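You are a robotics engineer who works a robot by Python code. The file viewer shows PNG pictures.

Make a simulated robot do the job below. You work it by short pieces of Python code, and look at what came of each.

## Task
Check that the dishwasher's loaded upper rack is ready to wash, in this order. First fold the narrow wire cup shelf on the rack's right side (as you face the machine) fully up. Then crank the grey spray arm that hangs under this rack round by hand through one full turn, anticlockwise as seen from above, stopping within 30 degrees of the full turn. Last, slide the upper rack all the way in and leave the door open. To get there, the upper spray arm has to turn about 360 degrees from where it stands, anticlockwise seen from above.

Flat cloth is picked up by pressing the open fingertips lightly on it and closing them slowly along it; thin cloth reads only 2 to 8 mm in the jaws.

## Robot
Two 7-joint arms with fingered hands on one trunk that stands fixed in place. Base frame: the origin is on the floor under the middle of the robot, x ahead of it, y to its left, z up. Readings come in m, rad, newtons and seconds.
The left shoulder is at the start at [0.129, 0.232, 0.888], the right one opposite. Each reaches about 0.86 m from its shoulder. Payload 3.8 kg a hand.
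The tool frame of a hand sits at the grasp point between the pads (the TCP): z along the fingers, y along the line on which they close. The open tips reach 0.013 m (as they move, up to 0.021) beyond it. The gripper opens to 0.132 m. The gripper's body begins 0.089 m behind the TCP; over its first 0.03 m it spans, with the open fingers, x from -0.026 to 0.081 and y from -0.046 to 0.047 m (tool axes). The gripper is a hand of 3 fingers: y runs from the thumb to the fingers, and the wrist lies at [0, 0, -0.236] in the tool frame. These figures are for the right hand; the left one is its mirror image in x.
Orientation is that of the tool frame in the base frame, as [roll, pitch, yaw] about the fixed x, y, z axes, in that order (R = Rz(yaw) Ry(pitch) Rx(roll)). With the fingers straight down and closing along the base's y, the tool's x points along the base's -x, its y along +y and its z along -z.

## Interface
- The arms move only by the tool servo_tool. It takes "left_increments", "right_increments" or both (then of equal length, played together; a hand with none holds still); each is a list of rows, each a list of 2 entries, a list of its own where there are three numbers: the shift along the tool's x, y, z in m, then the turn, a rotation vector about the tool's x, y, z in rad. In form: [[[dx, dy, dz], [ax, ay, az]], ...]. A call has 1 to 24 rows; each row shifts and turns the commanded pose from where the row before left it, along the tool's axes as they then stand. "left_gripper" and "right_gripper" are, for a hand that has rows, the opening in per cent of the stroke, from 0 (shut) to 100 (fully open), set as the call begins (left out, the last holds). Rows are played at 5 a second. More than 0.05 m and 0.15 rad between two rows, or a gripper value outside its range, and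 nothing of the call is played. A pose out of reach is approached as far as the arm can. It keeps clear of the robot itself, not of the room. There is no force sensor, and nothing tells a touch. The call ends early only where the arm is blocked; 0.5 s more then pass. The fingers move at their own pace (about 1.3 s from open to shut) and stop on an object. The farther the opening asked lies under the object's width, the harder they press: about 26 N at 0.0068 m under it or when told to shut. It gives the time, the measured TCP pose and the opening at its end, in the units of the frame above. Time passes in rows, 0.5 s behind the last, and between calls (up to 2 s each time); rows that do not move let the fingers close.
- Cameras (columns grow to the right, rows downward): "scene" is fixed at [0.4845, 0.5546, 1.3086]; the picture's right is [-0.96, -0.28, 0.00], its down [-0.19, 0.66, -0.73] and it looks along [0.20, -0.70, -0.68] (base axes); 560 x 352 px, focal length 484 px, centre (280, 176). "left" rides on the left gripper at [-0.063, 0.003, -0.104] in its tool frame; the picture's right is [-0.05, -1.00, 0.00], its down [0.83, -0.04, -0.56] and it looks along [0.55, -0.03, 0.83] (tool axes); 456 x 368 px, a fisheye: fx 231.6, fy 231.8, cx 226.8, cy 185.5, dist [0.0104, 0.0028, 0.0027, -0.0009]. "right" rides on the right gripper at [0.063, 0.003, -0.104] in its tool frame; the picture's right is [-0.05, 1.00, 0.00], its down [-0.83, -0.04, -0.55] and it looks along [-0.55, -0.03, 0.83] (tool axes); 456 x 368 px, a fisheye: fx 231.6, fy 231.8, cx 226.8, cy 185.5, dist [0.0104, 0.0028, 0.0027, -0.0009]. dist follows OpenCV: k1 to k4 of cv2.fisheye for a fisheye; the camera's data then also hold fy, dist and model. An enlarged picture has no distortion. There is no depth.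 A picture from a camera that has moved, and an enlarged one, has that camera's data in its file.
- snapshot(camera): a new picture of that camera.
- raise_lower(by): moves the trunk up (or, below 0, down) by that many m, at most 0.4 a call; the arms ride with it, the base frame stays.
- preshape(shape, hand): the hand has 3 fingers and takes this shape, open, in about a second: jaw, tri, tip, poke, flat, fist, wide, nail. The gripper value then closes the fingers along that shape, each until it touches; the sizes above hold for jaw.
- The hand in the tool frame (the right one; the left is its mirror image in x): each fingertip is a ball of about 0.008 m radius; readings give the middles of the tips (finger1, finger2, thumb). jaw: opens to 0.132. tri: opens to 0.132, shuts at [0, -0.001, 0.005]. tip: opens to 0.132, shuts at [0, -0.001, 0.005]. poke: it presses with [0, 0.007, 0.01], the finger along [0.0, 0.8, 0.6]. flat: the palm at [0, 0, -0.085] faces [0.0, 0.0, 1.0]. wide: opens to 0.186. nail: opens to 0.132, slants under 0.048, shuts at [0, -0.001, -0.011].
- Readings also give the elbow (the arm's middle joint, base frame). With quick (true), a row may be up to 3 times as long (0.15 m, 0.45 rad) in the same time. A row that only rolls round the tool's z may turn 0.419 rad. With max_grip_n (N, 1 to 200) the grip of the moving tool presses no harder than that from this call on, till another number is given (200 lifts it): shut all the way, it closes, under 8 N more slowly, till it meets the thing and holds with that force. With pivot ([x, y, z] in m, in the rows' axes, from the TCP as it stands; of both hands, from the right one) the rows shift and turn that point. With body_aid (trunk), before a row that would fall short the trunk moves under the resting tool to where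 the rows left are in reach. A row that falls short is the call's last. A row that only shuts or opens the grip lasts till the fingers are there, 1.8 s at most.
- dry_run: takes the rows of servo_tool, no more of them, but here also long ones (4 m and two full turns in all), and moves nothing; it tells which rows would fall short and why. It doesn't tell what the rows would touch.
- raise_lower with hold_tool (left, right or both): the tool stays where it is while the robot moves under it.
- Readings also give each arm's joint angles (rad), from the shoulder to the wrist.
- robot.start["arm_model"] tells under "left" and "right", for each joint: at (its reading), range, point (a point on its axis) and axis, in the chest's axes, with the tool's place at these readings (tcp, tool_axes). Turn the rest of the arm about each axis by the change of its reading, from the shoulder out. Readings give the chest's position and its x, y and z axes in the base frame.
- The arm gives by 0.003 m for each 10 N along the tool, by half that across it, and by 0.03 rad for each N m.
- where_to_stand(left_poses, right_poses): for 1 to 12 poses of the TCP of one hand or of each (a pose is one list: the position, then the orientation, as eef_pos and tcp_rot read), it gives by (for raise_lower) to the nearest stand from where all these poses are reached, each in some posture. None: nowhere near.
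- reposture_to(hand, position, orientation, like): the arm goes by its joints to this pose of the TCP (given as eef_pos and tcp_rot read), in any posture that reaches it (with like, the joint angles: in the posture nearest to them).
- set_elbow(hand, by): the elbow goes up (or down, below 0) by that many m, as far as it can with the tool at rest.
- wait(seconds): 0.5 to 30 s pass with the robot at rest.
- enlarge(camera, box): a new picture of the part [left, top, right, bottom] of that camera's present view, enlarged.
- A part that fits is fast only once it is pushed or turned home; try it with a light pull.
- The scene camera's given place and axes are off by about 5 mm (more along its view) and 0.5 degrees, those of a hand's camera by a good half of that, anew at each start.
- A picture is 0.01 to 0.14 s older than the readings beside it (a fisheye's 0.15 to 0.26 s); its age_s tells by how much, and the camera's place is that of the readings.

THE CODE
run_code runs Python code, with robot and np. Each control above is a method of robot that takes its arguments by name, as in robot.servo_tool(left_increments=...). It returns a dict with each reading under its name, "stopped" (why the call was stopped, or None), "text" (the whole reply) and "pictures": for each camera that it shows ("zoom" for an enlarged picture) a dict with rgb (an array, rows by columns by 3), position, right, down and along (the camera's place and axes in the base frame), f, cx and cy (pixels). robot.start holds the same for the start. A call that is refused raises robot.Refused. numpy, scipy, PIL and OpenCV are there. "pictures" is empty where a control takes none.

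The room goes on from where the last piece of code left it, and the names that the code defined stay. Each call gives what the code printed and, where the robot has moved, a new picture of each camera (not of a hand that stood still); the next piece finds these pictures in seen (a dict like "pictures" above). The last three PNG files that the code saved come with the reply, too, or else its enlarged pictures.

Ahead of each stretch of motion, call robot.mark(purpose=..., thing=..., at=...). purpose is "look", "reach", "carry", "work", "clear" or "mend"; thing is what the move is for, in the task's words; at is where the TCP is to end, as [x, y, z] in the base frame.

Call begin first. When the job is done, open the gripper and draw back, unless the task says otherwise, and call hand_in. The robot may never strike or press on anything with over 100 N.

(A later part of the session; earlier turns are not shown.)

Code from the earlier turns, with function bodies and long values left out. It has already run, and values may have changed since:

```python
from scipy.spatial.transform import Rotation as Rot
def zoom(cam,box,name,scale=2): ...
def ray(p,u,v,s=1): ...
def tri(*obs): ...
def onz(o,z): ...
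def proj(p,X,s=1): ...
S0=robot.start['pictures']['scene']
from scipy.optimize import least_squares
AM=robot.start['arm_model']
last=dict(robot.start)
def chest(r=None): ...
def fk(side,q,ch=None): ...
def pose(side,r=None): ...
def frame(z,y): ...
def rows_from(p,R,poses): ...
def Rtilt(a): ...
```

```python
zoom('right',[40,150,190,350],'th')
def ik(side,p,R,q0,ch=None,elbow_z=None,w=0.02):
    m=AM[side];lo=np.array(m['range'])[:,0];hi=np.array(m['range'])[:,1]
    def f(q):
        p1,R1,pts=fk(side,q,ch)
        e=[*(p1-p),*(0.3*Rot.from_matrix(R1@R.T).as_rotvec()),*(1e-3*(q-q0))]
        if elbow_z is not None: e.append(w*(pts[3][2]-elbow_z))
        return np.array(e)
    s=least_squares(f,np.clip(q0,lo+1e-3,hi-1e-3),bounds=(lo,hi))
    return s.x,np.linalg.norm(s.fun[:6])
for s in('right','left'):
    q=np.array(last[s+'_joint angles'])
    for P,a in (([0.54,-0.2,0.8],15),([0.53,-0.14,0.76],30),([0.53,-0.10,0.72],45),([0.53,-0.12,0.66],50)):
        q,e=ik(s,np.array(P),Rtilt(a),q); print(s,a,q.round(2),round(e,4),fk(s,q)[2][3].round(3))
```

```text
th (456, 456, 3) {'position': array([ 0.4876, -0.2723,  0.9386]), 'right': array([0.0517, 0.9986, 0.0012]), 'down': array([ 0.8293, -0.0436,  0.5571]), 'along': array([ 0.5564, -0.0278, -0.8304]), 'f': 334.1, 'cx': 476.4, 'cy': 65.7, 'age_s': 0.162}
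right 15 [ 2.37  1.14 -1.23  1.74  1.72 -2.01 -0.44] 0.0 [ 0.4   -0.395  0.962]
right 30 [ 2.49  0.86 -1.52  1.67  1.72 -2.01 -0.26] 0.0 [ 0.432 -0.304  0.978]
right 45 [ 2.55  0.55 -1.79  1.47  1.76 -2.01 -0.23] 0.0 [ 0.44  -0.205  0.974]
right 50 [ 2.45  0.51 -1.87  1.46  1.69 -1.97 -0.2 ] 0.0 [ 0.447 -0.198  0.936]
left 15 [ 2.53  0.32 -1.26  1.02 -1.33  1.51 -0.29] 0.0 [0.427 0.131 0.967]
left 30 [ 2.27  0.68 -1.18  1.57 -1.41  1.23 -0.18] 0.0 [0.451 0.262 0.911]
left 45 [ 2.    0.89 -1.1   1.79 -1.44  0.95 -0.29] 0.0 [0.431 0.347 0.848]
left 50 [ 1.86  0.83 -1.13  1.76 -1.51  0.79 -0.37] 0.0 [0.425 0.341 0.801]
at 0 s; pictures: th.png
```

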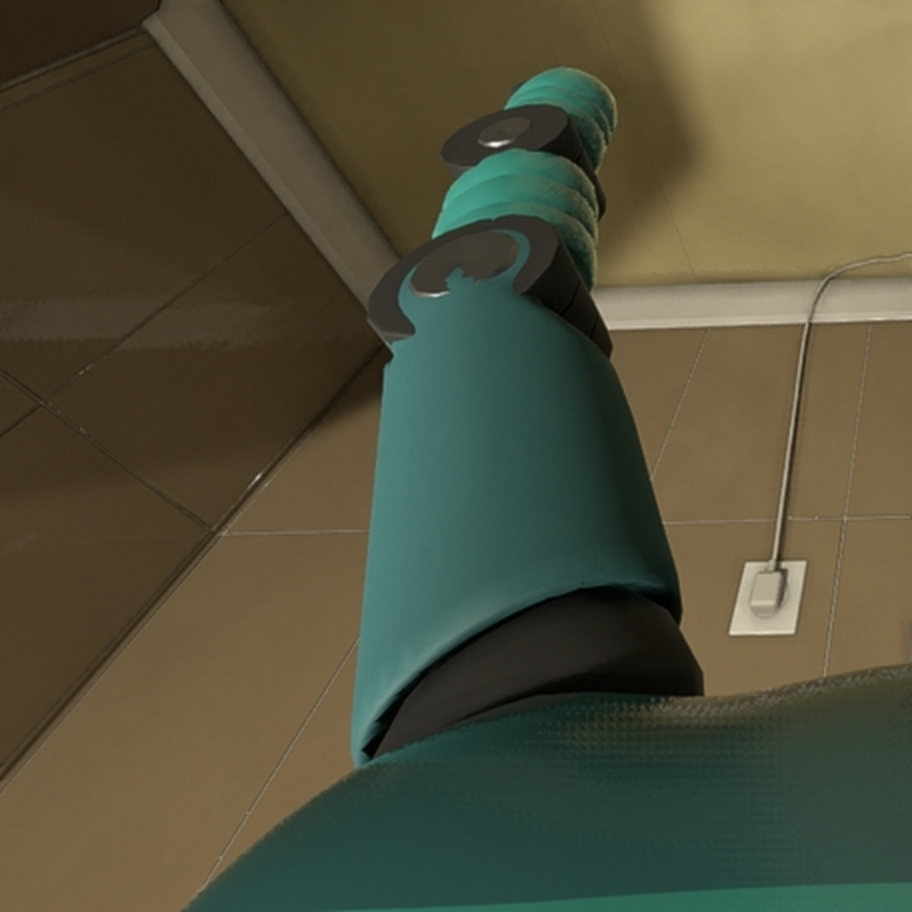

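```python
pR,RR=pose('right')
def ontool(o,xt,p=pR,R=RR):
    c,d=ray(*o);c=R.T@(c-p);d=R.T@d
    return (c+d*(xt-c[0])/d[0]).round(4)
print('distal',ontool(('th',505,131),0.0105),'mid',ontool(('th',465,263),0.012),'base',ontool(('th',520,730),0.013), 'tip',proj('th',pR+RR@np.array([0.0009,-0.0749,0.0041])))
print('f distal',ontool(('r2',395,79),0.022),'mid',ontool(('r2',437,150),0.023),'tip',proj('r2',pR+RR@np.array([0.0123,0.0737,0.0046])))
HUB=np.array([0.678,0.10])
def Rcr(yaw,pitch):
    y,p=np.radians([yaw,pitch]); return frame([np.cos(y)*np.cos(p),np.sin(y)*np.cos(p),np.sin(p)],[0,0,-1])
def P6(p,R): return [*map(float,p),*map(float,Rot.from_matrix(R).as_euler('xyz'))]
for s,yaws in(('left',(0,-20,-40)),('right',(20,35,50))):
  for yaw in yaws:
    for pit in (5,20):
        R=Rcr(yaw,pit)
        ps=[P6(np.array([*(HUB+0.08*np.array([np.cos(a),np.sin(a)])),0.535])-R@np.array([0,-0.10,-0.013]),R) for a in np.arange(8)*np.pi/4]
        print(s,yaw,pit,robot.where_to_stand(**{s+'_poses':ps})['text'])
```

```text
distal [ 0.0105 -0.0674 -0.0219] mid [ 0.012  -0.0544 -0.0515] base [ 0.013  -0.0255 -0.092 ] tip [563.56539648  98.83793092]
f distal [ 0.022   0.0629 -0.0257] mid [ 0.023   0.0524 -0.055 ] tip [362.47415666  64.38585665]
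left 0 5 by: -0.1
left 0 20 by: None
left -20 5 by: -0.1
left -20 20 by: None
left -40 5 by: -0.1
left -40 20 by: None
right 20 5 by: None
right 20 20 by: None
right 35 5 by: None
right 35 20 by: None
right 50 5 by: None
right 50 20 by: None
at 0 s; pictures: scene
```

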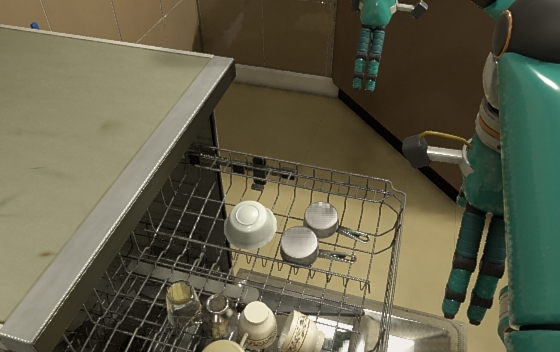

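```python
from scipy.spatial.transform import Slerp
from scipy.interpolate import CubicSpline, PchipInterpolator
CMD={s:pose(s) for s in('left','right')}
def path(side,wps,n=None,v=0.035,w=0.11,ease=True):
    P=[CMD[side][0]]+[np.array(x[0],float) for x in wps];Rs=[CMD[side][1]]+[x[1] for x in wps]
    d=[max(np.linalg.norm(P[i+1]-P[i])/v,Rot.from_matrix(Rs[i].T@Rs[i+1]).magnitude()/w,1e-3) for i in range(len(P)-1)]
    t=np.r_[0,np.cumsum(d)]
    n=n or int(np.ceil(t[-1]*(1.15 if ease else 1)))+(1 if ease else 0)
    k=(np.arange(n)+0.5)/n
    sp=np.minimum(1,0.25+0.75*np.minimum(k,1-k)/0.25) if ease else np.ones(n)
    u=np.minimum(np.cumsum(sp)/sp.sum()*t[-1],t[-1])
    f=PchipInterpolator(t,np.array(P));sl=Slerp(t,Rot.from_matrix(np.array(Rs)))
    return [(f(x),sl(x).as_matrix()) for x in u]
def show(r,sides):
    print('t',r['time'],'stopped',r['stopped'])
    for s in sides:
        p,R=pose(s,r);print(s,p,'err',(p-CMD[s][0]).round(4),round(Rot.from_matrix(R.T@CMD[s][1]).magnitude(),3),'open',r[s+'_opening'],'elbow',r[s+'_elbow'],'q',r[s+'_joint angles'])
        print('  tips',r[s+'_fingertips'],[(p+R@np.array(t)).round(4).tolist() for t in r[s+'_fingertips']])
def go(dry=False,**kw):
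    global last
    args={};sides=[s for s in('left','right') if s in kw]
    for s in sides: args[s+'_increments']=rows_from(*CMD[s],kw[s])
    if dry:
        print(robot.dry_run(**args)['text']);return
    for k,v in kw.items():
        if k not in('left','right'): args[k]=v
    r=robot.servo_tool(**args);last={**last,**r}
    for s in sides: CMD[s]=kw[s][-1] if not r['stopped'] else pose(s,r)
    show(r,sides);return r
R45=Rtilt(45)
TIPO=np.array([0,0.0445,0.012])
def Bp(y,z,x=0.528,R=R45): return (np.array([x,y,z])-R@TIPO,R)
pp=path('right',[(np.array([0.537,-0.17,0.79]),Rtilt(26)),Bp(-0.072,0.675)])
print(len(pp));go(dry=True,right=pp)
robot.mark(purpose='reach',thing='cup shelf',at=pp[-1][0].round(3).tolist())
r=go(right=pp,right_gripper=55)
```

```text
10
every row is in reach
right fingertips at the last pose, as now bent (base frame): [[0.516, -0.046, 0.66], [0.54, -0.046, 0.66], [0.528, -0.151, 0.766]]
t 2.5 stopped None
right [ 0.5282 -0.095   0.7149] err [ 0.0002 -0.     -0.0001] 0.004 open 0.0727 elbow [0.4307, -0.1833, 0.9972] q [2.63, 0.497, -1.946, 1.449, 1.866, -1.883, -0.258]
  tips [[0.0121, 0.0437, 0.0051], [-0.0127, 0.0441, 0.0047], [0.0001, -0.0462, 0.0036]] [[0.516, -0.0677, 0.6804], [0.5408, -0.0672, 0.6803], [0.5282, -0.1302, 0.745]]
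at 2 s; pictures: scene, right
```

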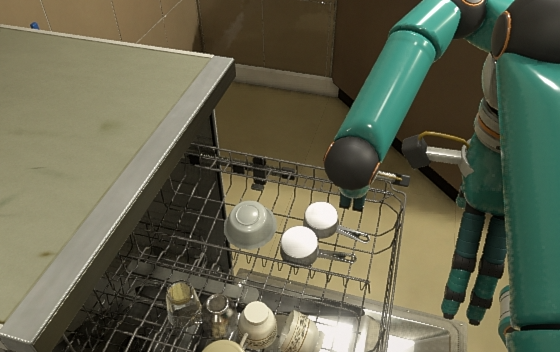

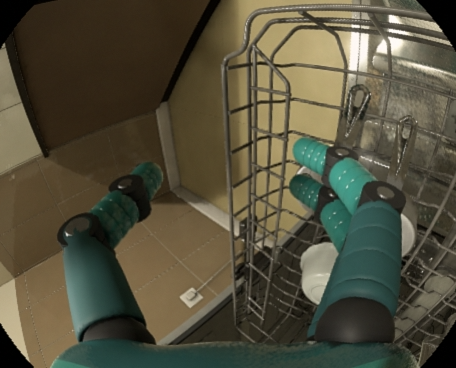

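```python
zoom('right',[210,30,370,230],'r4')
zoom('scene',[290,165,415,245],'s6')
```

```text
r4 (456, 456, 3) {'position': array([ 0.4663, -0.0191,  0.7872]), 'right': array([ 0.0513,  0.7066, -0.7058]), 'down': array([0.8325, 0.3601, 0.421 ]), 'along': array([ 0.5516, -0.6091, -0.5698]), 'f': 395.5, 'cx': 75.0, 'cy': 367.7, 'age_s': 0.157}
s6 (352, 560, 3) {'position': array([0.4845, 0.5546, 1.3086]), 'right': array([-0.9599, -0.2803,  0.    ]), 'down': array([-0.1913,  0.6552, -0.7308]), 'along': array([ 0.2049, -0.7015, -0.6825]), 'f': 2127.6, 'cx': -39.0, 'cy': 48.4, 'age_s': 0.033}
at 2 s; pictures: r4.png, s6.png
```

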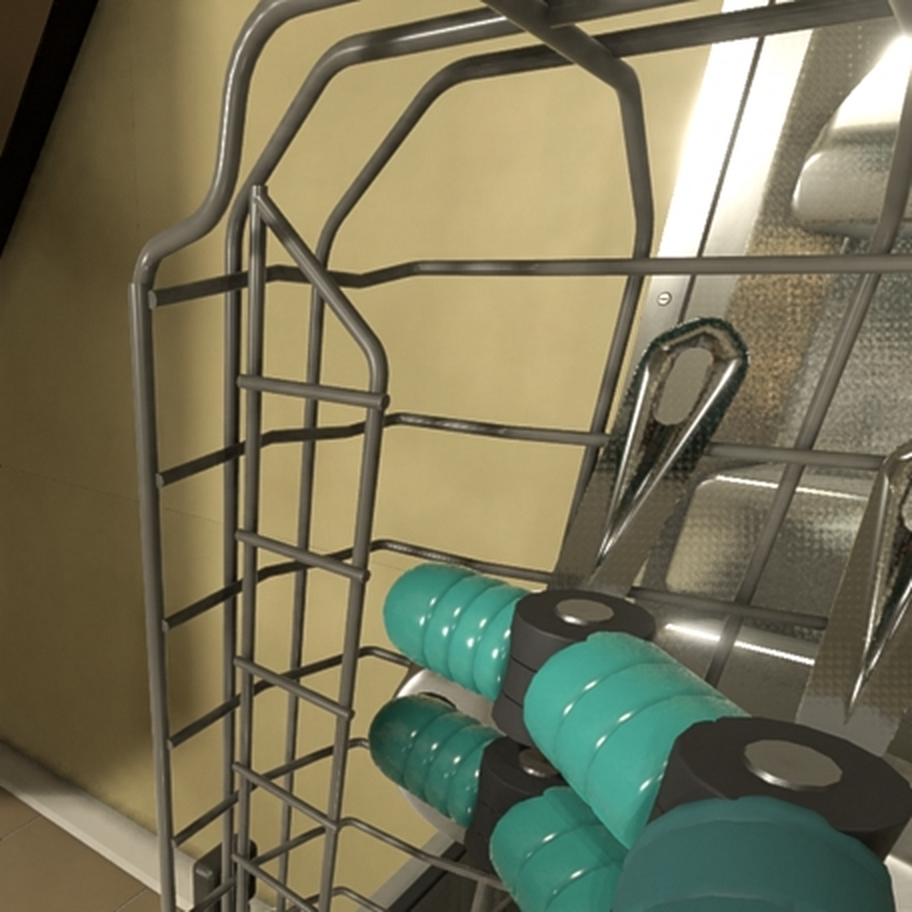

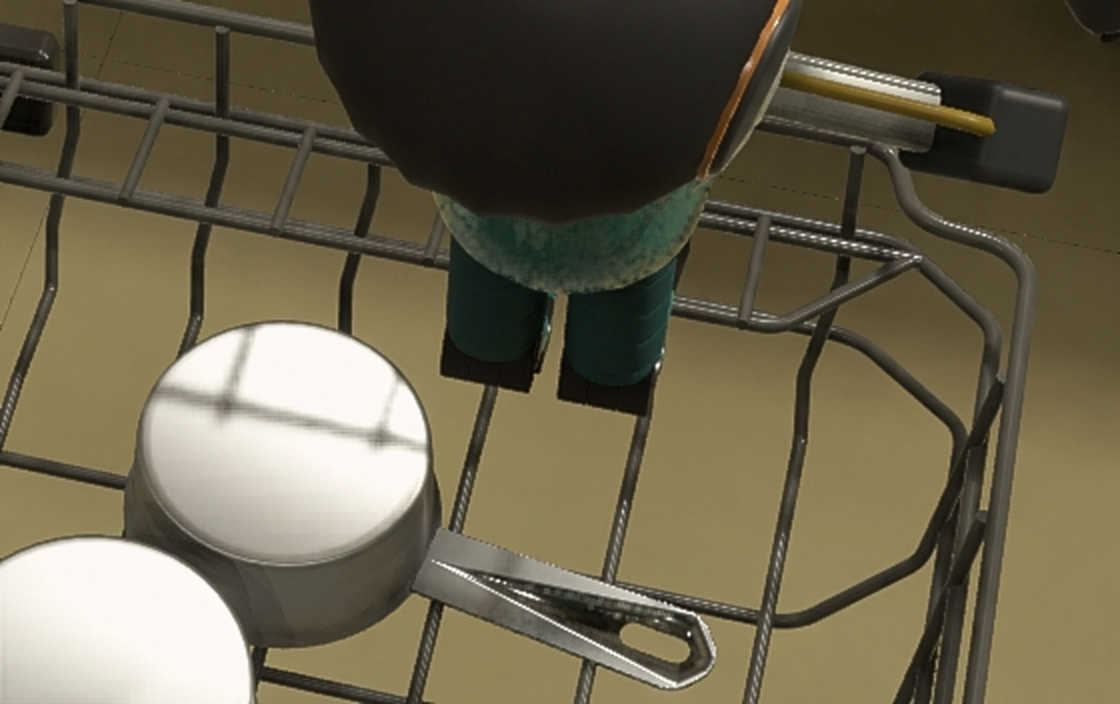

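```python
for a,b in (((314,337),(258,188)),((277,489),(238,381)),((253,618),(237,536)),((232,733),(235,661)),((418,484),(386,401)),((383,615),(366,576)),((348,731),(351,713)),((285,380),(141,285))):
    print(tri(('r1',*a),('r4',*b)))
pR,RR=pose('right')
for nm,uv,xt in(('tip',(420,603),0.0121),('distal',(585,611),0.022),('mid',(793,762),0.023)):
    t=ontool(('r4',*uv),xt,pR,RR);print(nm,t,(pR+RR@t).round(4))
print(proj('r4',[0.516,-0.0677,0.6804]))
print('handle end',tri(('r4',712,322),('s6',712,660)))
```

```text
(array([ 0.4634, -0.1364,  0.64  ]), [0.0001, 0.0001])
(array([ 0.4979, -0.1389,  0.6424]), [0.0002, 0.0002])
(array([ 0.532 , -0.1382,  0.6431]), [0.0006, 0.0006])
(array([ 0.5662, -0.1378,  0.644 ]), [0.0001, 0.0001])
(array([ 0.4982, -0.1004,  0.6458]), [0.0003, 0.0003])
(array([ 0.5322, -0.1002,  0.6468]), [0.0, 0.0])
(array([ 0.5666, -0.1007,  0.6462]), [0.0002, 0.0002])
(array([ 0.4759, -0.1503,  0.6597]), [0.0026, 0.0026])
tip [0.0121 0.0396 0.0025] [ 0.516  -0.0688  0.6852]
distal [ 0.022   0.0495 -0.0228] [ 0.5062 -0.0438  0.6961]
mid [ 0.023   0.0517 -0.0535] [ 0.5053 -0.0206  0.7163]
[443.00803452 594.38196017]
handle end (array([ 0.488 , -0.0648,  0.5857]), [0.0021, 0.0021])
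at 2 s; pictures: none, as the robot has not moved
```

```python
TIPO=np.array([0,0.0439,0.005])
C=np.array([-0.138,0.642])
def arc(th,rb=0.031,d=0.0105):
    t=np.radians(th);b=C+rb*np.array([np.cos(t),np.sin(t)])+d*np.array([np.sin(t),-np.cos(t)]);return Bp(*b)
p1=[Bp(-0.070,0.671),Bp(-0.075,0.655),Bp(-0.083,0.639),Bp(-0.094,0.631),Bp(-0.104,0.630)]
p2=[arc(t) for t in(8,20,33,46,58,69,78,84)]
go(dry=True,right=p1+p2)
robot.mark(purpose='work',thing='cup shelf',at=p2[-1][0].round(3).tolist())
r=go(right=p1+p2)
zoom('right',[210,60,370,260],'r5')
zoom('scene',[185,130,330,215],'s7')
```

```text
every row is in reach
right fingertips at the last pose, as now bent (base frame): [[0.516, -0.124, 0.673], [0.54, -0.124, 0.673], [0.528, -0.187, 0.737]]
t 5.5 stopped None
right [ 0.5297 -0.1505  0.7082] err [0.0017 0.0013 0.0019] 0.004 open 0.0734 elbow [0.4299, -0.2345, 1.0043] q [2.613, 0.654, -1.976, 1.611, 1.796, -1.838, -0.246]
  tips [[0.0121, 0.0437, 0.0051], [-0.0127, 0.0441, 0.0047], [0.0006, -0.0444, 0.0037]] [[0.5175, -0.1231, 0.6738], [0.5423, -0.1225, 0.6738], [0.5291, -0.1846, 0.7369]]
r5 (456, 456, 3) {'position': array([ 0.4665, -0.0766,  0.78  ]), 'right': array([ 0.05  ,  0.7087, -0.7038]), 'down': array([0.8309, 0.3615, 0.423 ]), 'along': array([ 0.5542, -0.6059, -0.5707]), 'f': 421.6, 'cx': 76.6, 'cy': 294.3, 'age_s': 0.161}
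s7 (352, 560, 3) {'position': array([0.4845, 0.5546, 1.3086]), 'right': array([-0.9599, -0.2803,  0.    ]), 'down': array([-0.1913,  0.6552, -0.7308]), 'along': array([ 0.2049, -0.7015, -0.6825]), 'f': 1867.5, 'cx': 366.9, 'cy': 189.5, 'age_s': 0.037}
at 6 s; pictures: scene, right, r5.png, s7.png
```

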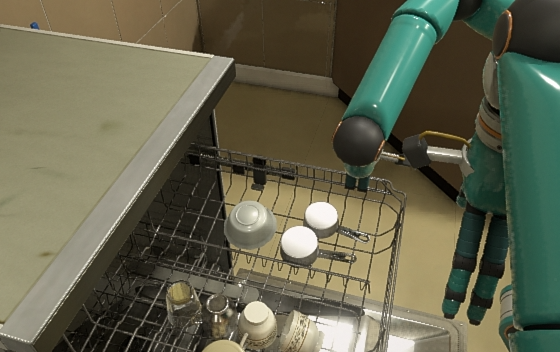

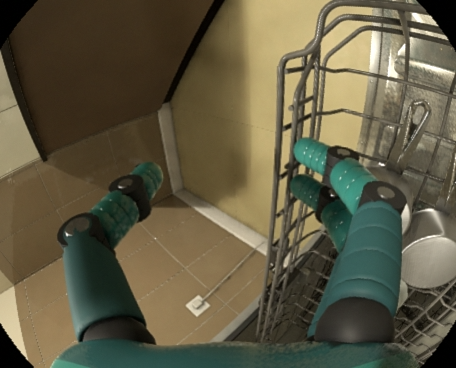

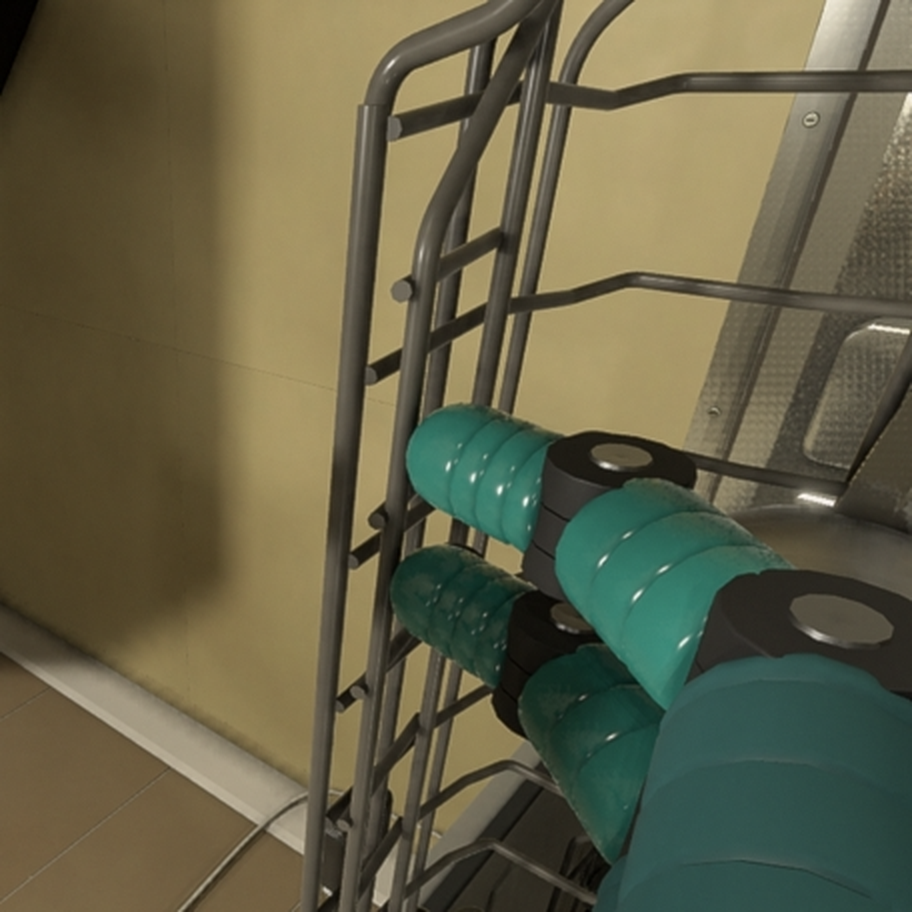

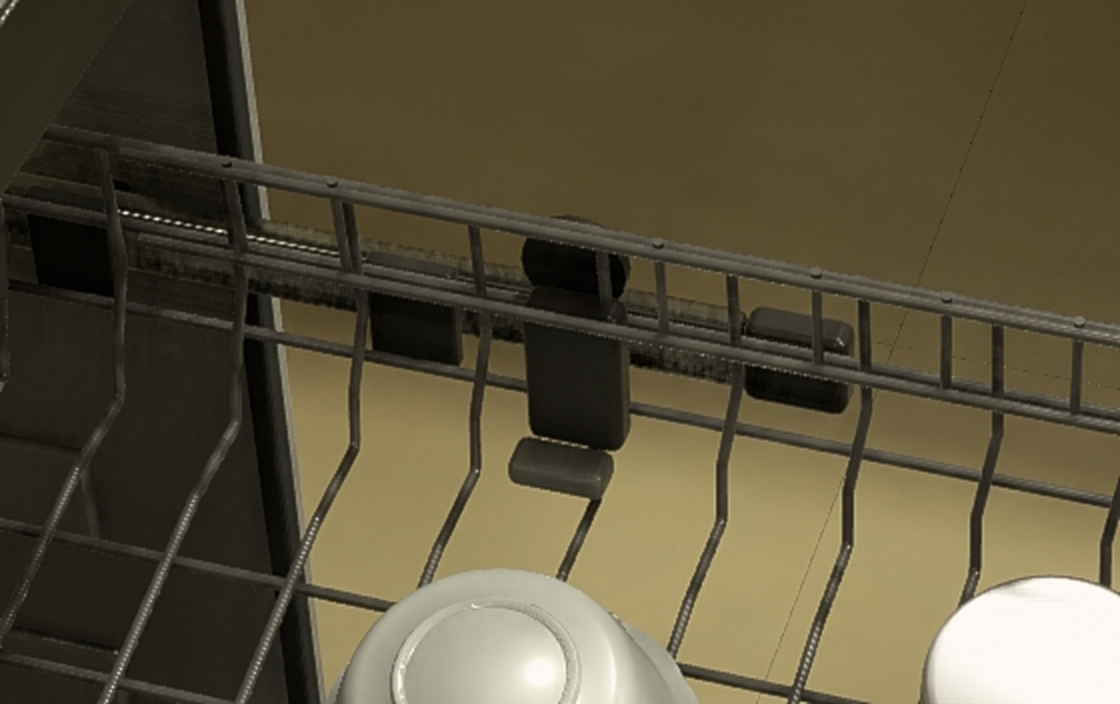

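```python
def onx(o,x):
    p,d=ray(*o); return (p+d*(x-p[0])/d[0]).round(4)
def shelf_ang(nm,uv,Cc=np.array([-0.1362,0.6405]),L=0.0365):
    # rung tip lies on a circle round the hinge
    p,d=ray(nm,*uv);ts=np.linspace(0.05,1.3,20000);X=p+ts[:,None]*d
    e=np.abs(np.linalg.norm(X[:,1:]-Cc,axis=1)-L);i=np.where(e<2e-4)[0][0]
    return X[i].round(4),np.degrees(np.arctan2(X[i,2]-Cc[1],X[i,1]-Cc[0])).round(1)
print(shelf_ang('r4',(386,401)),shelf_ang('r5',(402,291)),shelf_ang('r5',(376,520)))
print(onx(('r5',402,291),0.498),onx(('r5',376,520),0.532),onx(('r5',343,823),0.600))
print(tri(('r5',343,823),('s7',1079,322)))
```

```text
(array([ 0.4978, -0.1   ,  0.6465]), np.float64(9.5)) (array([ 0.497 , -0.1348,  0.6771]), np.float64(87.8)) (array([ 0.5314, -0.1349,  0.6772]), np.float64(88.0))
[ 0.498  -0.1367  0.6738] [ 0.532  -0.1355  0.6762] [ 0.6    -0.1347  0.6775]
(array([ 0.5956, -0.1332,  0.6816]), [0.0008, 0.0008])
at 6 s; pictures: none, as the robot has not moved
```

```python
p2=[arc(90),arc(95)]
robot.mark(purpose='work',thing='cup shelf',at=p2[-1][0].round(3).tolist())
r=go(right=p2)
zoom('right',[210,60,370,260],'r6')
zoom('scene',[185,130,330,215],'s8')
```

```text
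t 6.4 stopped None
right [ 0.5286 -0.1563  0.7099] err [0.0006 0.0014 0.0015] 0.004 open 0.0731 elbow [0.4317, -0.24, 1.0073] q [2.616, 0.672, -1.977, 1.627, 1.792, -1.838, -0.25]
  tips [[0.0121, 0.0437, 0.0051], [-0.0127, 0.0441, 0.0047], [0.0006, -0.0444, 0.0037]] [[0.5164, -0.1289, 0.6755], [0.5412, -0.1283, 0.6755], [0.528, -0.1904, 0.7386]]
r6 (456, 456, 3) {'position': array([ 0.4659, -0.0817,  0.7805]), 'right': array([ 0.0505,  0.7086, -0.7038]), 'down': array([0.8311, 0.361 , 0.423 ]), 'along': array([ 0.554 , -0.6063, -0.5706]), 'f': 421.6, 'cx': 76.6, 'cy': 294.3, 'age_s': 0.176}
s8 (352, 560, 3) {'position': array([0.4845, 0.5546, 1.3086]), 'right': array([-0.9599, -0.2803,  0.    ]), 'down': array([-0.1913,  0.6552, -0.7308]), 'along': array([ 0.2049, -0.7015, -0.6825]), 'f': 1867.5, 'cx': 366.9, 'cy': 189.5, 'age_s': 0.019}
at 6 s; pictures: scene, right, r6.png, s8.png
```

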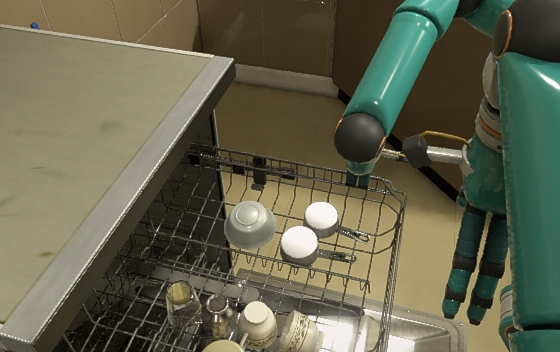

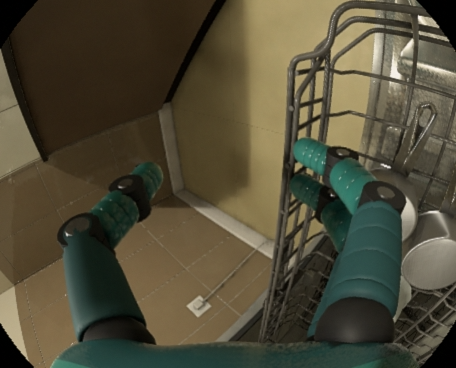

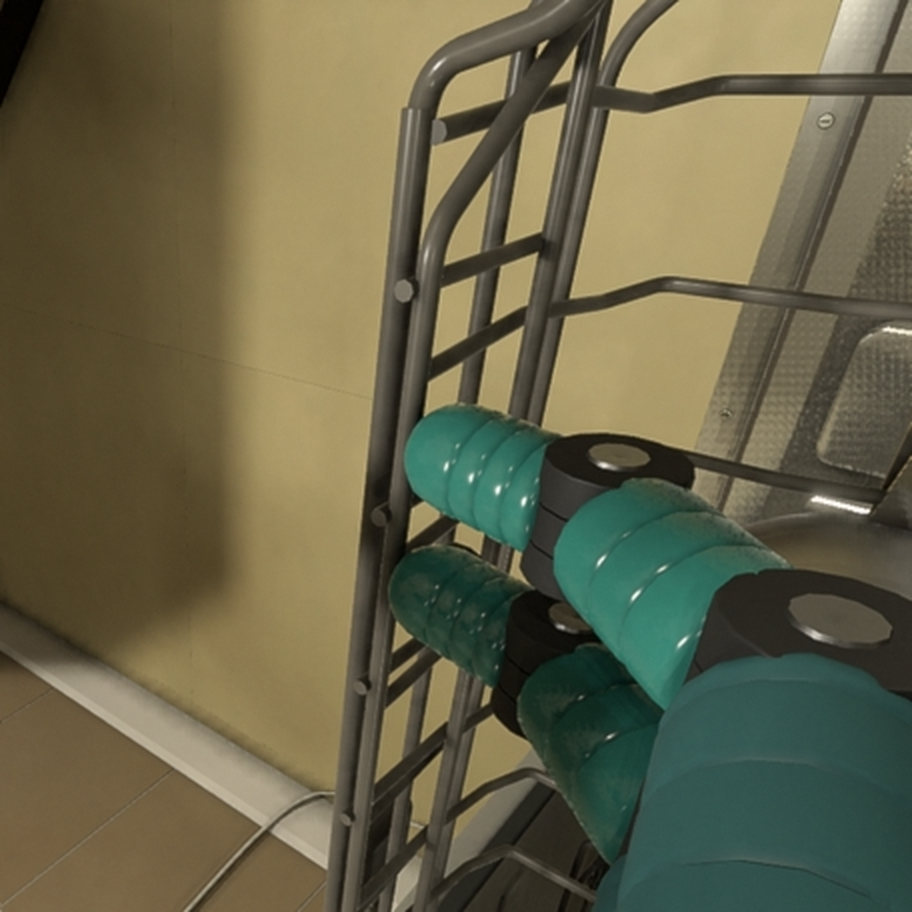

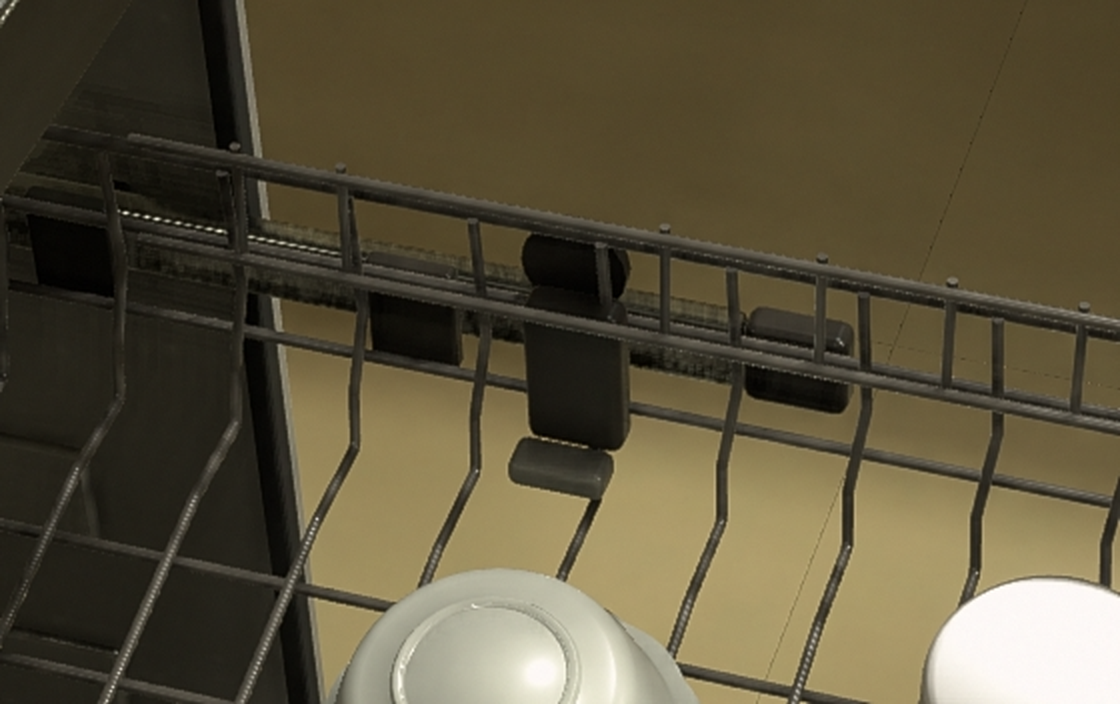

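```python
print(shelf_ang('r6',(404,290)))
p2=[arc(100),arc(104)]
robot.mark(purpose='work',thing='cup shelf',at=p2[-1][0].round(3).tolist())
r=go(right=p2)
zoom('right',[210,60,370,260],'r7')
zoom('scene',[185,130,330,215],'s9')
```

```text
(array([ 0.4964, -0.1401,  0.677 ]), np.float64(96.0))
t 7.3 stopped None
right [ 0.5285 -0.1598  0.711 ] err [0.0005 0.003  0.0018] 0.008 open 0.0745 elbow [0.4301, -0.2447, 1.0073] q [2.62, 0.686, -1.976, 1.639, 1.787, -1.836, -0.248]
  tips [[0.0126, 0.0458, 0.0047], [-0.0115, 0.0466, 0.0049], [0.0006, -0.0444, 0.0037]] [[0.516, -0.1304, 0.6755], [0.5401, -0.13, 0.6748], [0.5278, -0.194, 0.7395]]
r7 (456, 456, 3) {'position': array([ 0.4652, -0.0842,  0.7824]), 'right': array([ 0.053 ,  0.7107, -0.7016]), 'down': array([0.8303, 0.359 , 0.4264]), 'along': array([ 0.5548, -0.6051, -0.571 ]), 'f': 421.6, 'cx': 76.6, 'cy': 294.3, 'age_s': 0.174}
s9 (352, 560, 3) {'position': array([0.4845, 0.5546, 1.3086]), 'right': array([-0.9599, -0.2803,  0.    ]), 'down': array([-0.1913,  0.6552, -0.7308]), 'along': array([ 0.2049, -0.7015, -0.6825]), 'f': 1867.5, 'cx': 366.9, 'cy': 189.5, 'age_s': 0.05}
at 7 s; pictures: scene, right, r7.png, s9.png
```

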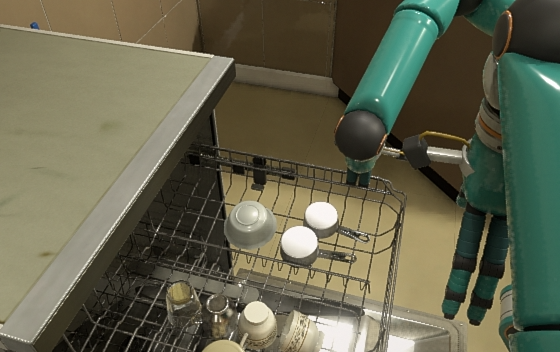

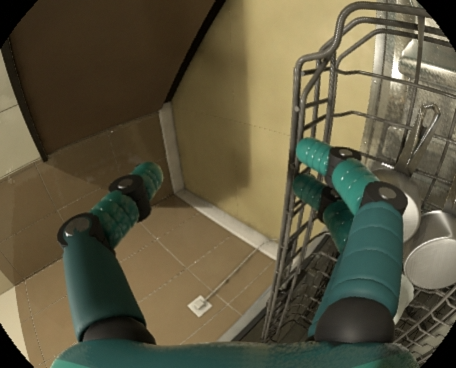

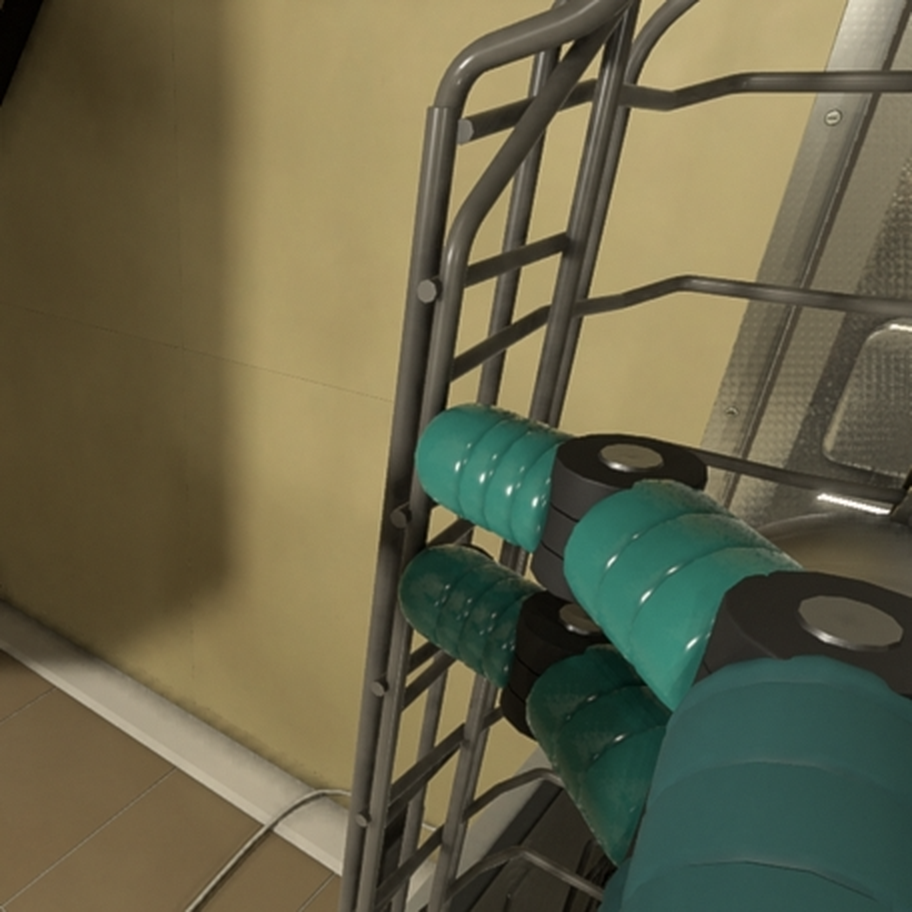

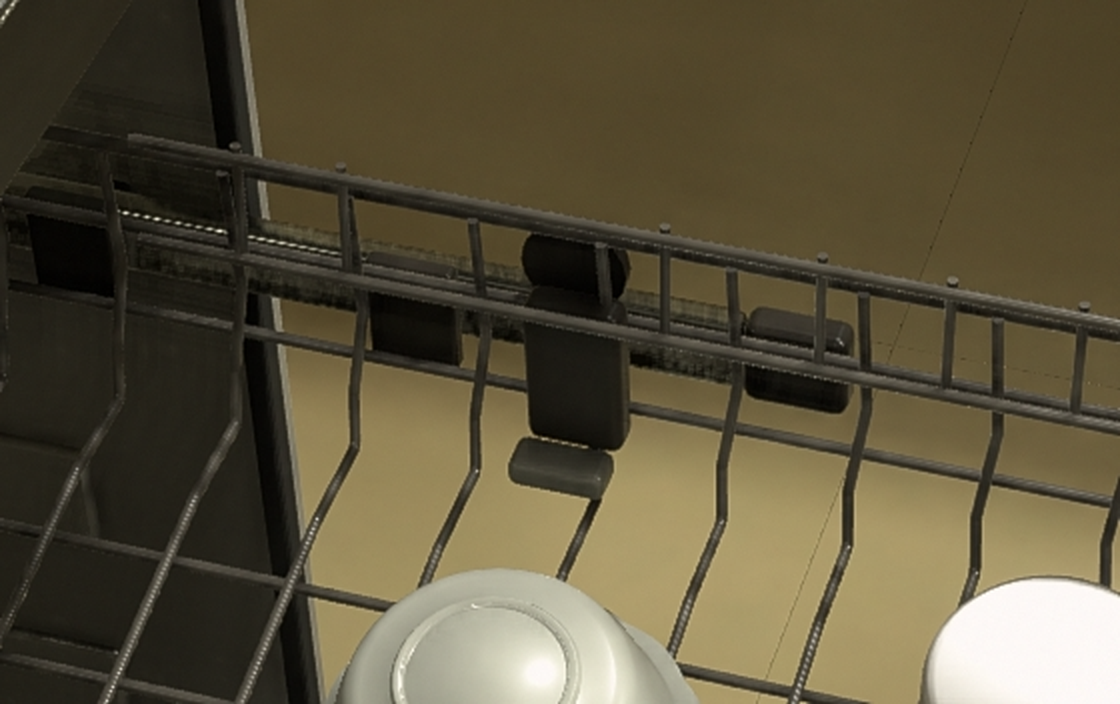

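```python
L0=robot.start['pictures']['left'];R0=robot.start['pictures']['right']
print('left cabinet base',[onz((L0,u,v),0) for u,v in((18,20),(35,100),(55,175))],'red cup',onz((L0,45,125),0.03))
print('right cabinet base',[onz((L0,u,v),0) for u,v in((450,100),(410,130),(388,200))])
print('door',[onz((L0,u,v),0.208) for u,v in((174,113),(327,122))])
print(last['chest position'],last['chest axes'],last['trunk travel left (down, up)'])
cp,cR=chest(); chlow=(cp-[0,0,0.175],cR)
q=np.array(last['left_joint angles'])
def Rcr(yaw,pitch):
    y,p=np.radians([yaw,pitch]); z=np.array([np.cos(y)*np.cos(p),np.sin(y)*np.cos(p),np.sin(p)])
    return frame(z,[np.cos(y)*np.sin(p),np.sin(y)*np.sin(p),-np.cos(p)])
for P,yaw,pit,ez in(((0.389,0.204,0.735),-90,-90,0.83),((0.35,0.25,0.64),-65,-75,0.75),((0.33,0.27,0.54),-45,-60,0.68),((0.37,0.25,0.46),-40,-35,0.6),((0.46,0.21,0.43),-35,-10,0.52),((0.6,0.14,0.435),-30,0,0.47),((0.68,0.02,0.435),-30,0,0.47),((0.77,0.10,0.435),-30,0,0.47),((0.68,0.18,0.435),-30,0,0.47)):
    R=Rcr(yaw,pit);q,e=ik('left',np.array(P),R,q,chlow,ez);pts=fk('left',q,chlow)[2]
    print(P,q.round(2),round(e,4),'elbow',pts[3].round(3),'wrist',pts[5].round(3),'thumb',(np.array(P)+R@[0,-0.102,-0.013]).round(3))
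```

```text
left cabinet base [array([0.7374, 1.2964, 0.    ]), array([0.2746, 1.238 , 0.    ]), array([-0.2049,  1.2393,  0.    ])] red cup [0.1333 1.1718 0.03  ]
right cabinet base [array([ 0.4559, -1.1288,  0.    ]), array([ 0.2055, -0.848 ,  0.    ]), array([-0.2855, -0.905 ,  0.    ])]
door [array([0.2161, 0.3842, 0.208 ]), array([ 0.2236, -0.1906,  0.208 ])]
[0.0797, -0.0001, 0.8871] [[0.7736, -0.0002, -0.6336], [0.0, 1.0, -0.0004], [0.6336, 0.0003, 0.7736]] [-0.179, 0.302]
(0.389, 0.204, 0.735) [ 2.48  1.43 -0.93  2.08 -0.9   2.   -0.15] 0.0 elbow [0.327 0.461 0.831] wrist [0.389 0.204 0.971] thumb [0.389 0.102 0.748]
(0.35, 0.25, 0.64) [ 1.08  1.63  0.4   2.41 -0.99  1.79  0.12] 0.0001 elbow [0.226 0.543 0.717] wrist [0.324 0.305 0.868] thumb [0.39  0.164 0.679]
(0.33, 0.27, 0.54) [-0.87  1.46  1.56  2.51 -1.25  0.94 -0.15] 0.0407 elbow [0.046 0.554 0.785] wrist [0.289 0.383 0.751] thumb [0.388 0.212 0.602]
(0.37, 0.25, 0.46) [-0.76  1.49  0.7   2.51 -2.86  0.09  0.87] 0.0217 elbow [0.05  0.56  0.751] wrist [0.237 0.395 0.586] thumb [0.407 0.219 0.551]
(0.46, 0.21, 0.43) [ 0.1   0.96 -0.05  2.32 -2.86  0.08  0.43] 0.0 elbow [0.023 0.505 0.523] wrist [0.269 0.344 0.471] thumb [0.464 0.207 0.533]
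(0.6, 0.14, 0.435) [ 0.61  0.63 -0.21  1.99 -2.86  0.15  0.24] 0.0 elbow [0.135 0.404 0.416] wrist [0.395 0.258 0.435] thumb [0.589 0.147 0.537]
(0.68, 0.02, 0.435) [ 0.91  0.28 -0.25  1.68 -2.86  0.25 -0.02] 0.0 elbow [0.215 0.278 0.39 ] wrist [0.475 0.138 0.435] thumb [0.669 0.026 0.537]
(0.77, 0.1, 0.435) [ 1.15  0.61 -0.42  1.36 -2.67  0.02  0.18] 0.0 elbow [0.299 0.352 0.454] wrist [0.565 0.218 0.435] thumb [0.759 0.107 0.537]
(0.68, 0.18, 0.435) [ 0.82  0.79 -0.29  1.71 -2.65  0.02  0.23] 0.0 elbow [0.208 0.431 0.452] wrist [0.475 0.298 0.435] thumb [0.669 0.186 0.537]
at 7 s; pictures: none, as the robot has not moved
```

```python
def trace(side,poses,q,ch=None,ez=None,every=1,tip=(0,-0.102,-0.013)):
    for i,(p,R) in enumerate(poses):
        q,e=ik(side,p,R,q,ch,None if ez is None else ez(p));pts=fk(side,q,ch)[2]
        if i%every==0 or i==len(poses)-1: print(p.round(3),q.round(2),round(e,3),'el',pts[3].round(2),'wr',pts[5].round(2),'tip',(p+R@np.array(tip)).round(3))
    return q
Robs=Rcr(20,-42)
def mid(Ra,Rb,t): return Slerp([0,1],Rot.from_matrix(np.array([Ra,Rb])))(t).as_matrix()
pr=path('right',[Bp(-0.112,0.695),(np.array([0.53,-0.175,0.775]),mid(R45,Robs,0.17)),(np.array([0.54,-0.30,0.755]),mid(R45,Robs,0.6)),(np.array([0.55,-0.37,0.655]),Robs)],v=0.04,w=0.13)
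print(len(pr));trace('right',pr,np.array(last['right_joint angles']),every=1,tip=(0,0.044,0.005))
def W(w,yaw,pit): R=Rcr(yaw,pit);return (np.array(w)+0.236*R[:,2],R)
up=np.array([0,0,0.175])
pl=path('left',[W(np.array([0.33,0.38,0.88])+up,-70,-80),W(np.array([0.29,0.49,0.73])+up,-55,-62)],n=len(pr))
q=trace('left',pl,np.array(last['left_joint angles']),every=2)
go(dry=True,left=pl,right=pr)
sv=CMD['left'];CMD['left']=(pl[-1][0]-up,pl[-1][1])
pl2=path('left',[W([0.33,0.48,0.56],-52,-28),W([0.41,0.38,0.43],-50,0),W([0.45,0.32,0.40],-50,8)])
CMD['left']=sv
q=trace('left',pl2,q,chlow,every=2)
```

```text
19
[ 0.528 -0.149  0.718] [ 2.63  0.65 -1.96  1.61  1.81 -1.86 -0.25] 0.0 el [ 0.43 -0.24  1.01] wr [0.53 0.02 0.89] tip [ 0.528 -0.122  0.684]
[ 0.528 -0.14   0.731] [ 2.65  0.64 -1.95  1.59  1.82 -1.88 -0.27] 0.0 el [ 0.43 -0.23  1.02] wr [0.53 0.03 0.9 ] tip [ 0.528 -0.112  0.696]
[ 0.528 -0.144  0.746] [ 2.69  0.67 -1.94  1.66  1.79 -1.88 -0.31] 0.0 el [ 0.42 -0.24  1.03] wr [0.51 0.02 0.91] tip [ 0.526 -0.117  0.711]
[ 0.529 -0.157  0.764] [ 2.73  0.74 -1.94  1.75  1.74 -1.87 -0.38] 0.0 el [ 0.41 -0.26  1.04] wr [0.5  0.01 0.93] tip [ 0.524 -0.13   0.73 ]
[ 0.53  -0.174  0.775] [ 2.77  0.82 -1.94  1.88  1.67 -1.84 -0.45] 0.0 el [ 0.4  -0.28  1.06] wr [ 0.48 -0.02  0.94] tip [ 0.522 -0.148  0.74 ]
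[ 0.531 -0.192  0.774] [ 2.79  0.9  -1.96  2.    1.58 -1.8  -0.52] 0.0 el [ 0.4  -0.31  1.06] wr [ 0.46 -0.04  0.94] tip [ 0.52  -0.167  0.739]
[ 0.533 -0.213  0.773] [ 2.8   1.01 -1.98  2.13  1.47 -1.75 -0.6 ] 0.0 el [ 0.38 -0.34  1.06] wr [ 0.44 -0.07  0.94] tip [ 0.518 -0.19   0.738]
[ 0.534 -0.234  0.77 ] [ 2.82  1.12 -2.01  2.24  1.35 -1.7  -0.7 ] 0.0 el [ 0.37 -0.37  1.06] wr [ 0.42 -0.11  0.93] tip [ 0.517 -0.214  0.735]
[ 0.536 -0.256  0.766] [ 2.83  1.25 -2.06  2.34  1.21 -1.64 -0.82] 0.0 el [ 0.35 -0.41  1.05] wr [ 0.41 -0.14  0.93] tip [ 0.516 -0.238  0.731]
[ 0.538 -0.277  0.762] [ 2.84  1.4  -2.1   2.42  1.07 -1.56 -0.97] 0.0 el [ 0.32 -0.45  1.04] wr [ 0.39 -0.18  0.92] tip [ 0.516 -0.261  0.726]
[ 0.539 -0.295  0.757] [ 2.84  1.56 -2.15  2.47  0.95 -1.47 -1.15] 0.0 el [ 0.29 -0.48  1.02] wr [ 0.38 -0.22  0.92] tip [ 0.516 -0.282  0.721]
[ 0.541 -0.309  0.75 ] [ 2.83  1.72 -2.18  2.49  0.85 -1.35 -1.35] 0.0 el [ 0.25 -0.51  1.  ] wr [ 0.38 -0.25  0.91] tip [ 0.516 -0.3    0.715]
[ 0.543 -0.323  0.739] [ 2.81  1.87 -2.21  2.49  0.77 -1.2  -1.56] 0.0 el [ 0.21 -0.53  0.97] wr [ 0.37 -0.29  0.9 ] tip [ 0.517 -0.318  0.703]
[ 0.544 -0.336  0.724] [ 2.77  1.99 -2.23  2.46  0.74 -1.02 -1.77] 0.0 el [ 0.18 -0.55  0.95] wr [ 0.37 -0.33  0.88] tip [ 0.518 -0.334  0.688]
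[ 0.546 -0.348  0.705] [ 2.72  2.08 -2.25  2.41  0.74 -0.83 -1.97] 0.0 el [ 0.16 -0.55  0.94] wr [ 0.37 -0.36  0.86] tip [ 0.52  -0.349  0.67 ]
[ 0.547 -0.357  0.689] [ 2.67  2.12 -2.26  2.34  0.78 -0.67 -2.15] 0.0 el [ 0.14 -0.55  0.93] wr [ 0.37 -0.38  0.85] tip [ 0.522 -0.36   0.653]
[ 0.549 -0.363  0.674] [ 2.62  2.13 -2.27  2.28  0.85 -0.53 -2.3 ] 0.0 el [ 0.14 -0.55  0.93] wr [ 0.38 -0.41  0.83] tip [ 0.523 -0.369  0.638]
[ 0.549 -0.367  0.663] [ 2.57  2.12 -2.27  2.23  0.92 -0.43 -2.43] 0.0 el [ 0.14 -0.55  0.93] wr [ 0.38 -0.42  0.82] tip [ 0.525 -0.375  0.627]
[ 0.55  -0.37   0.655] [ 2.54  2.11 -2.27  2.2   0.99 -0.37 -2.54] 0.0 el [ 0.14 -0.55  0.94] wr [ 0.39 -0.43  0.81] tip [ 0.526 -0.379  0.619]
[0.386 0.21  0.908] [ 2.49  1.47 -0.94  2.1  -0.89  1.98 -0.16] 0.0 el [0.32 0.47 1.01] wr [0.39 0.21 1.14] tip [0.388 0.109 0.922]
[0.376 0.233 0.9  ] [ 2.45  1.58 -0.92  2.15 -0.88  1.96 -0.18] 0.0 el [0.29 0.49 1.  ] wr [0.38 0.24 1.14] tip [0.383 0.132 0.916]
[0.363 0.266 0.884] [ 2.4   1.77 -0.92  2.22 -0.87  1.9  -0.25] 0.0 el [0.24 0.52 0.99] wr [0.36 0.28 1.12] tip [0.377 0.166 0.904]
[0.352 0.299 0.863] [ 2.35  1.98 -0.96  2.28 -0.88  1.81 -0.35] 0.0 el [0.18 0.54 0.98] wr [0.34 0.32 1.1 ] tip [0.373 0.201 0.887]
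[0.345 0.327 0.839] [ 2.32  2.16 -1.05  2.32 -0.91  1.72 -0.46] 0.0 el [0.12 0.55 0.97] wr [0.33 0.36 1.07] tip [0.374 0.232 0.867]
[0.344 0.349 0.812] [ 2.29  2.3  -1.17  2.34 -0.96  1.6  -0.56] 0.0 el [0.08 0.54 0.97] wr [0.33 0.39 1.04] tip [0.38  0.259 0.846]
[0.345 0.369 0.78 ] [ 2.29  2.44 -1.34  2.35 -1.    1.44 -0.67] 0.0 el [0.04 0.53 0.96] wr [0.31 0.43 1.01] tip [0.385 0.285 0.823]
[0.347 0.385 0.744] [ 2.28  2.53 -1.52  2.35 -1.05  1.28 -0.77] 0.0 el [0.01 0.53 0.95] wr [0.3  0.46 0.96] tip [0.392 0.308 0.794]
[0.351 0.395 0.714] [ 2.28  2.56 -1.67  2.33 -1.08  1.16 -0.83] 0.0 el [-0.    0.52  0.95] wr [0.29 0.48 0.93] tip [0.398 0.323 0.77 ]
[0.354 0.399 0.697] [ 2.22  2.57 -1.73  2.31 -1.07  1.05 -0.89] 0.0 el [-0.    0.52  0.95] wr [0.29 0.49 0.91] tip [0.402 0.33  0.756]
every row is in reach
left fingertips at the last pose, as now bent (base frame): [[0.328, 0.459, 0.659], [0.308, 0.445, 0.659], [0.393, 0.344, 0.73]]
right fingertips at the last pose, as now bent (base frame): [[0.529, -0.391, 0.619], [0.521, -0.368, 0.619], [0.582, -0.359, 0.687]]
[0.36  0.396 0.515] [ 2.24  2.56 -1.77  2.3  -1.06  1.01 -0.91] 0.0 el [-0.    0.52  0.78] wr [0.29 0.49 0.72] tip [0.407 0.329 0.578]
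[0.382 0.38  0.494] [ 2.31  2.52 -1.96  2.27 -1.01  0.85 -1.02] 0.0 el [0.01 0.53 0.76] wr [0.3  0.5  0.68] tip [0.425 0.322 0.567]
[0.419 0.351 0.467] [ 2.52  2.45 -2.29  2.19 -0.88  0.65 -1.22] 0.0 el [0.04 0.54 0.73] wr [0.31 0.5  0.62] tip [0.452 0.306 0.553]
[0.459 0.315 0.449] [ 2.53  2.2  -2.57  2.11  0.02  0.42 -2.09] 0.0 el [0.11 0.55 0.74] wr [0.33 0.48 0.56] tip [0.481 0.287 0.545]
[0.504 0.269 0.437] [ 1.56  1.82 -1.78  2.04  1.04  0.65 -3.  ] 0.0 el [0.21 0.54 0.74] wr [0.36 0.45 0.5 ] tip [0.513 0.257 0.539]
[0.55  0.214 0.43 ] [ 0.89  1.49 -0.92  1.89  0.96  0.58 -3.  ] 0.0 el [0.22 0.54 0.63] wr [0.4  0.4  0.44] tip [0.546 0.22  0.533]
[0.584 0.167 0.431] [ 0.95  1.26 -0.87  1.77  0.88  0.57 -3.  ] 0.0 el [0.23 0.51 0.56] wr [0.43 0.35 0.41] tip [0.57  0.183 0.531]
[0.6   0.141 0.433] [ 0.99  1.15 -0.86  1.7   0.84  0.57 -3.  ] 0.0 el [0.25 0.49 0.54] wr [0.45 0.32 0.4 ] tip [0.583 0.162 0.532]
at 7 s; pictures: scene
```

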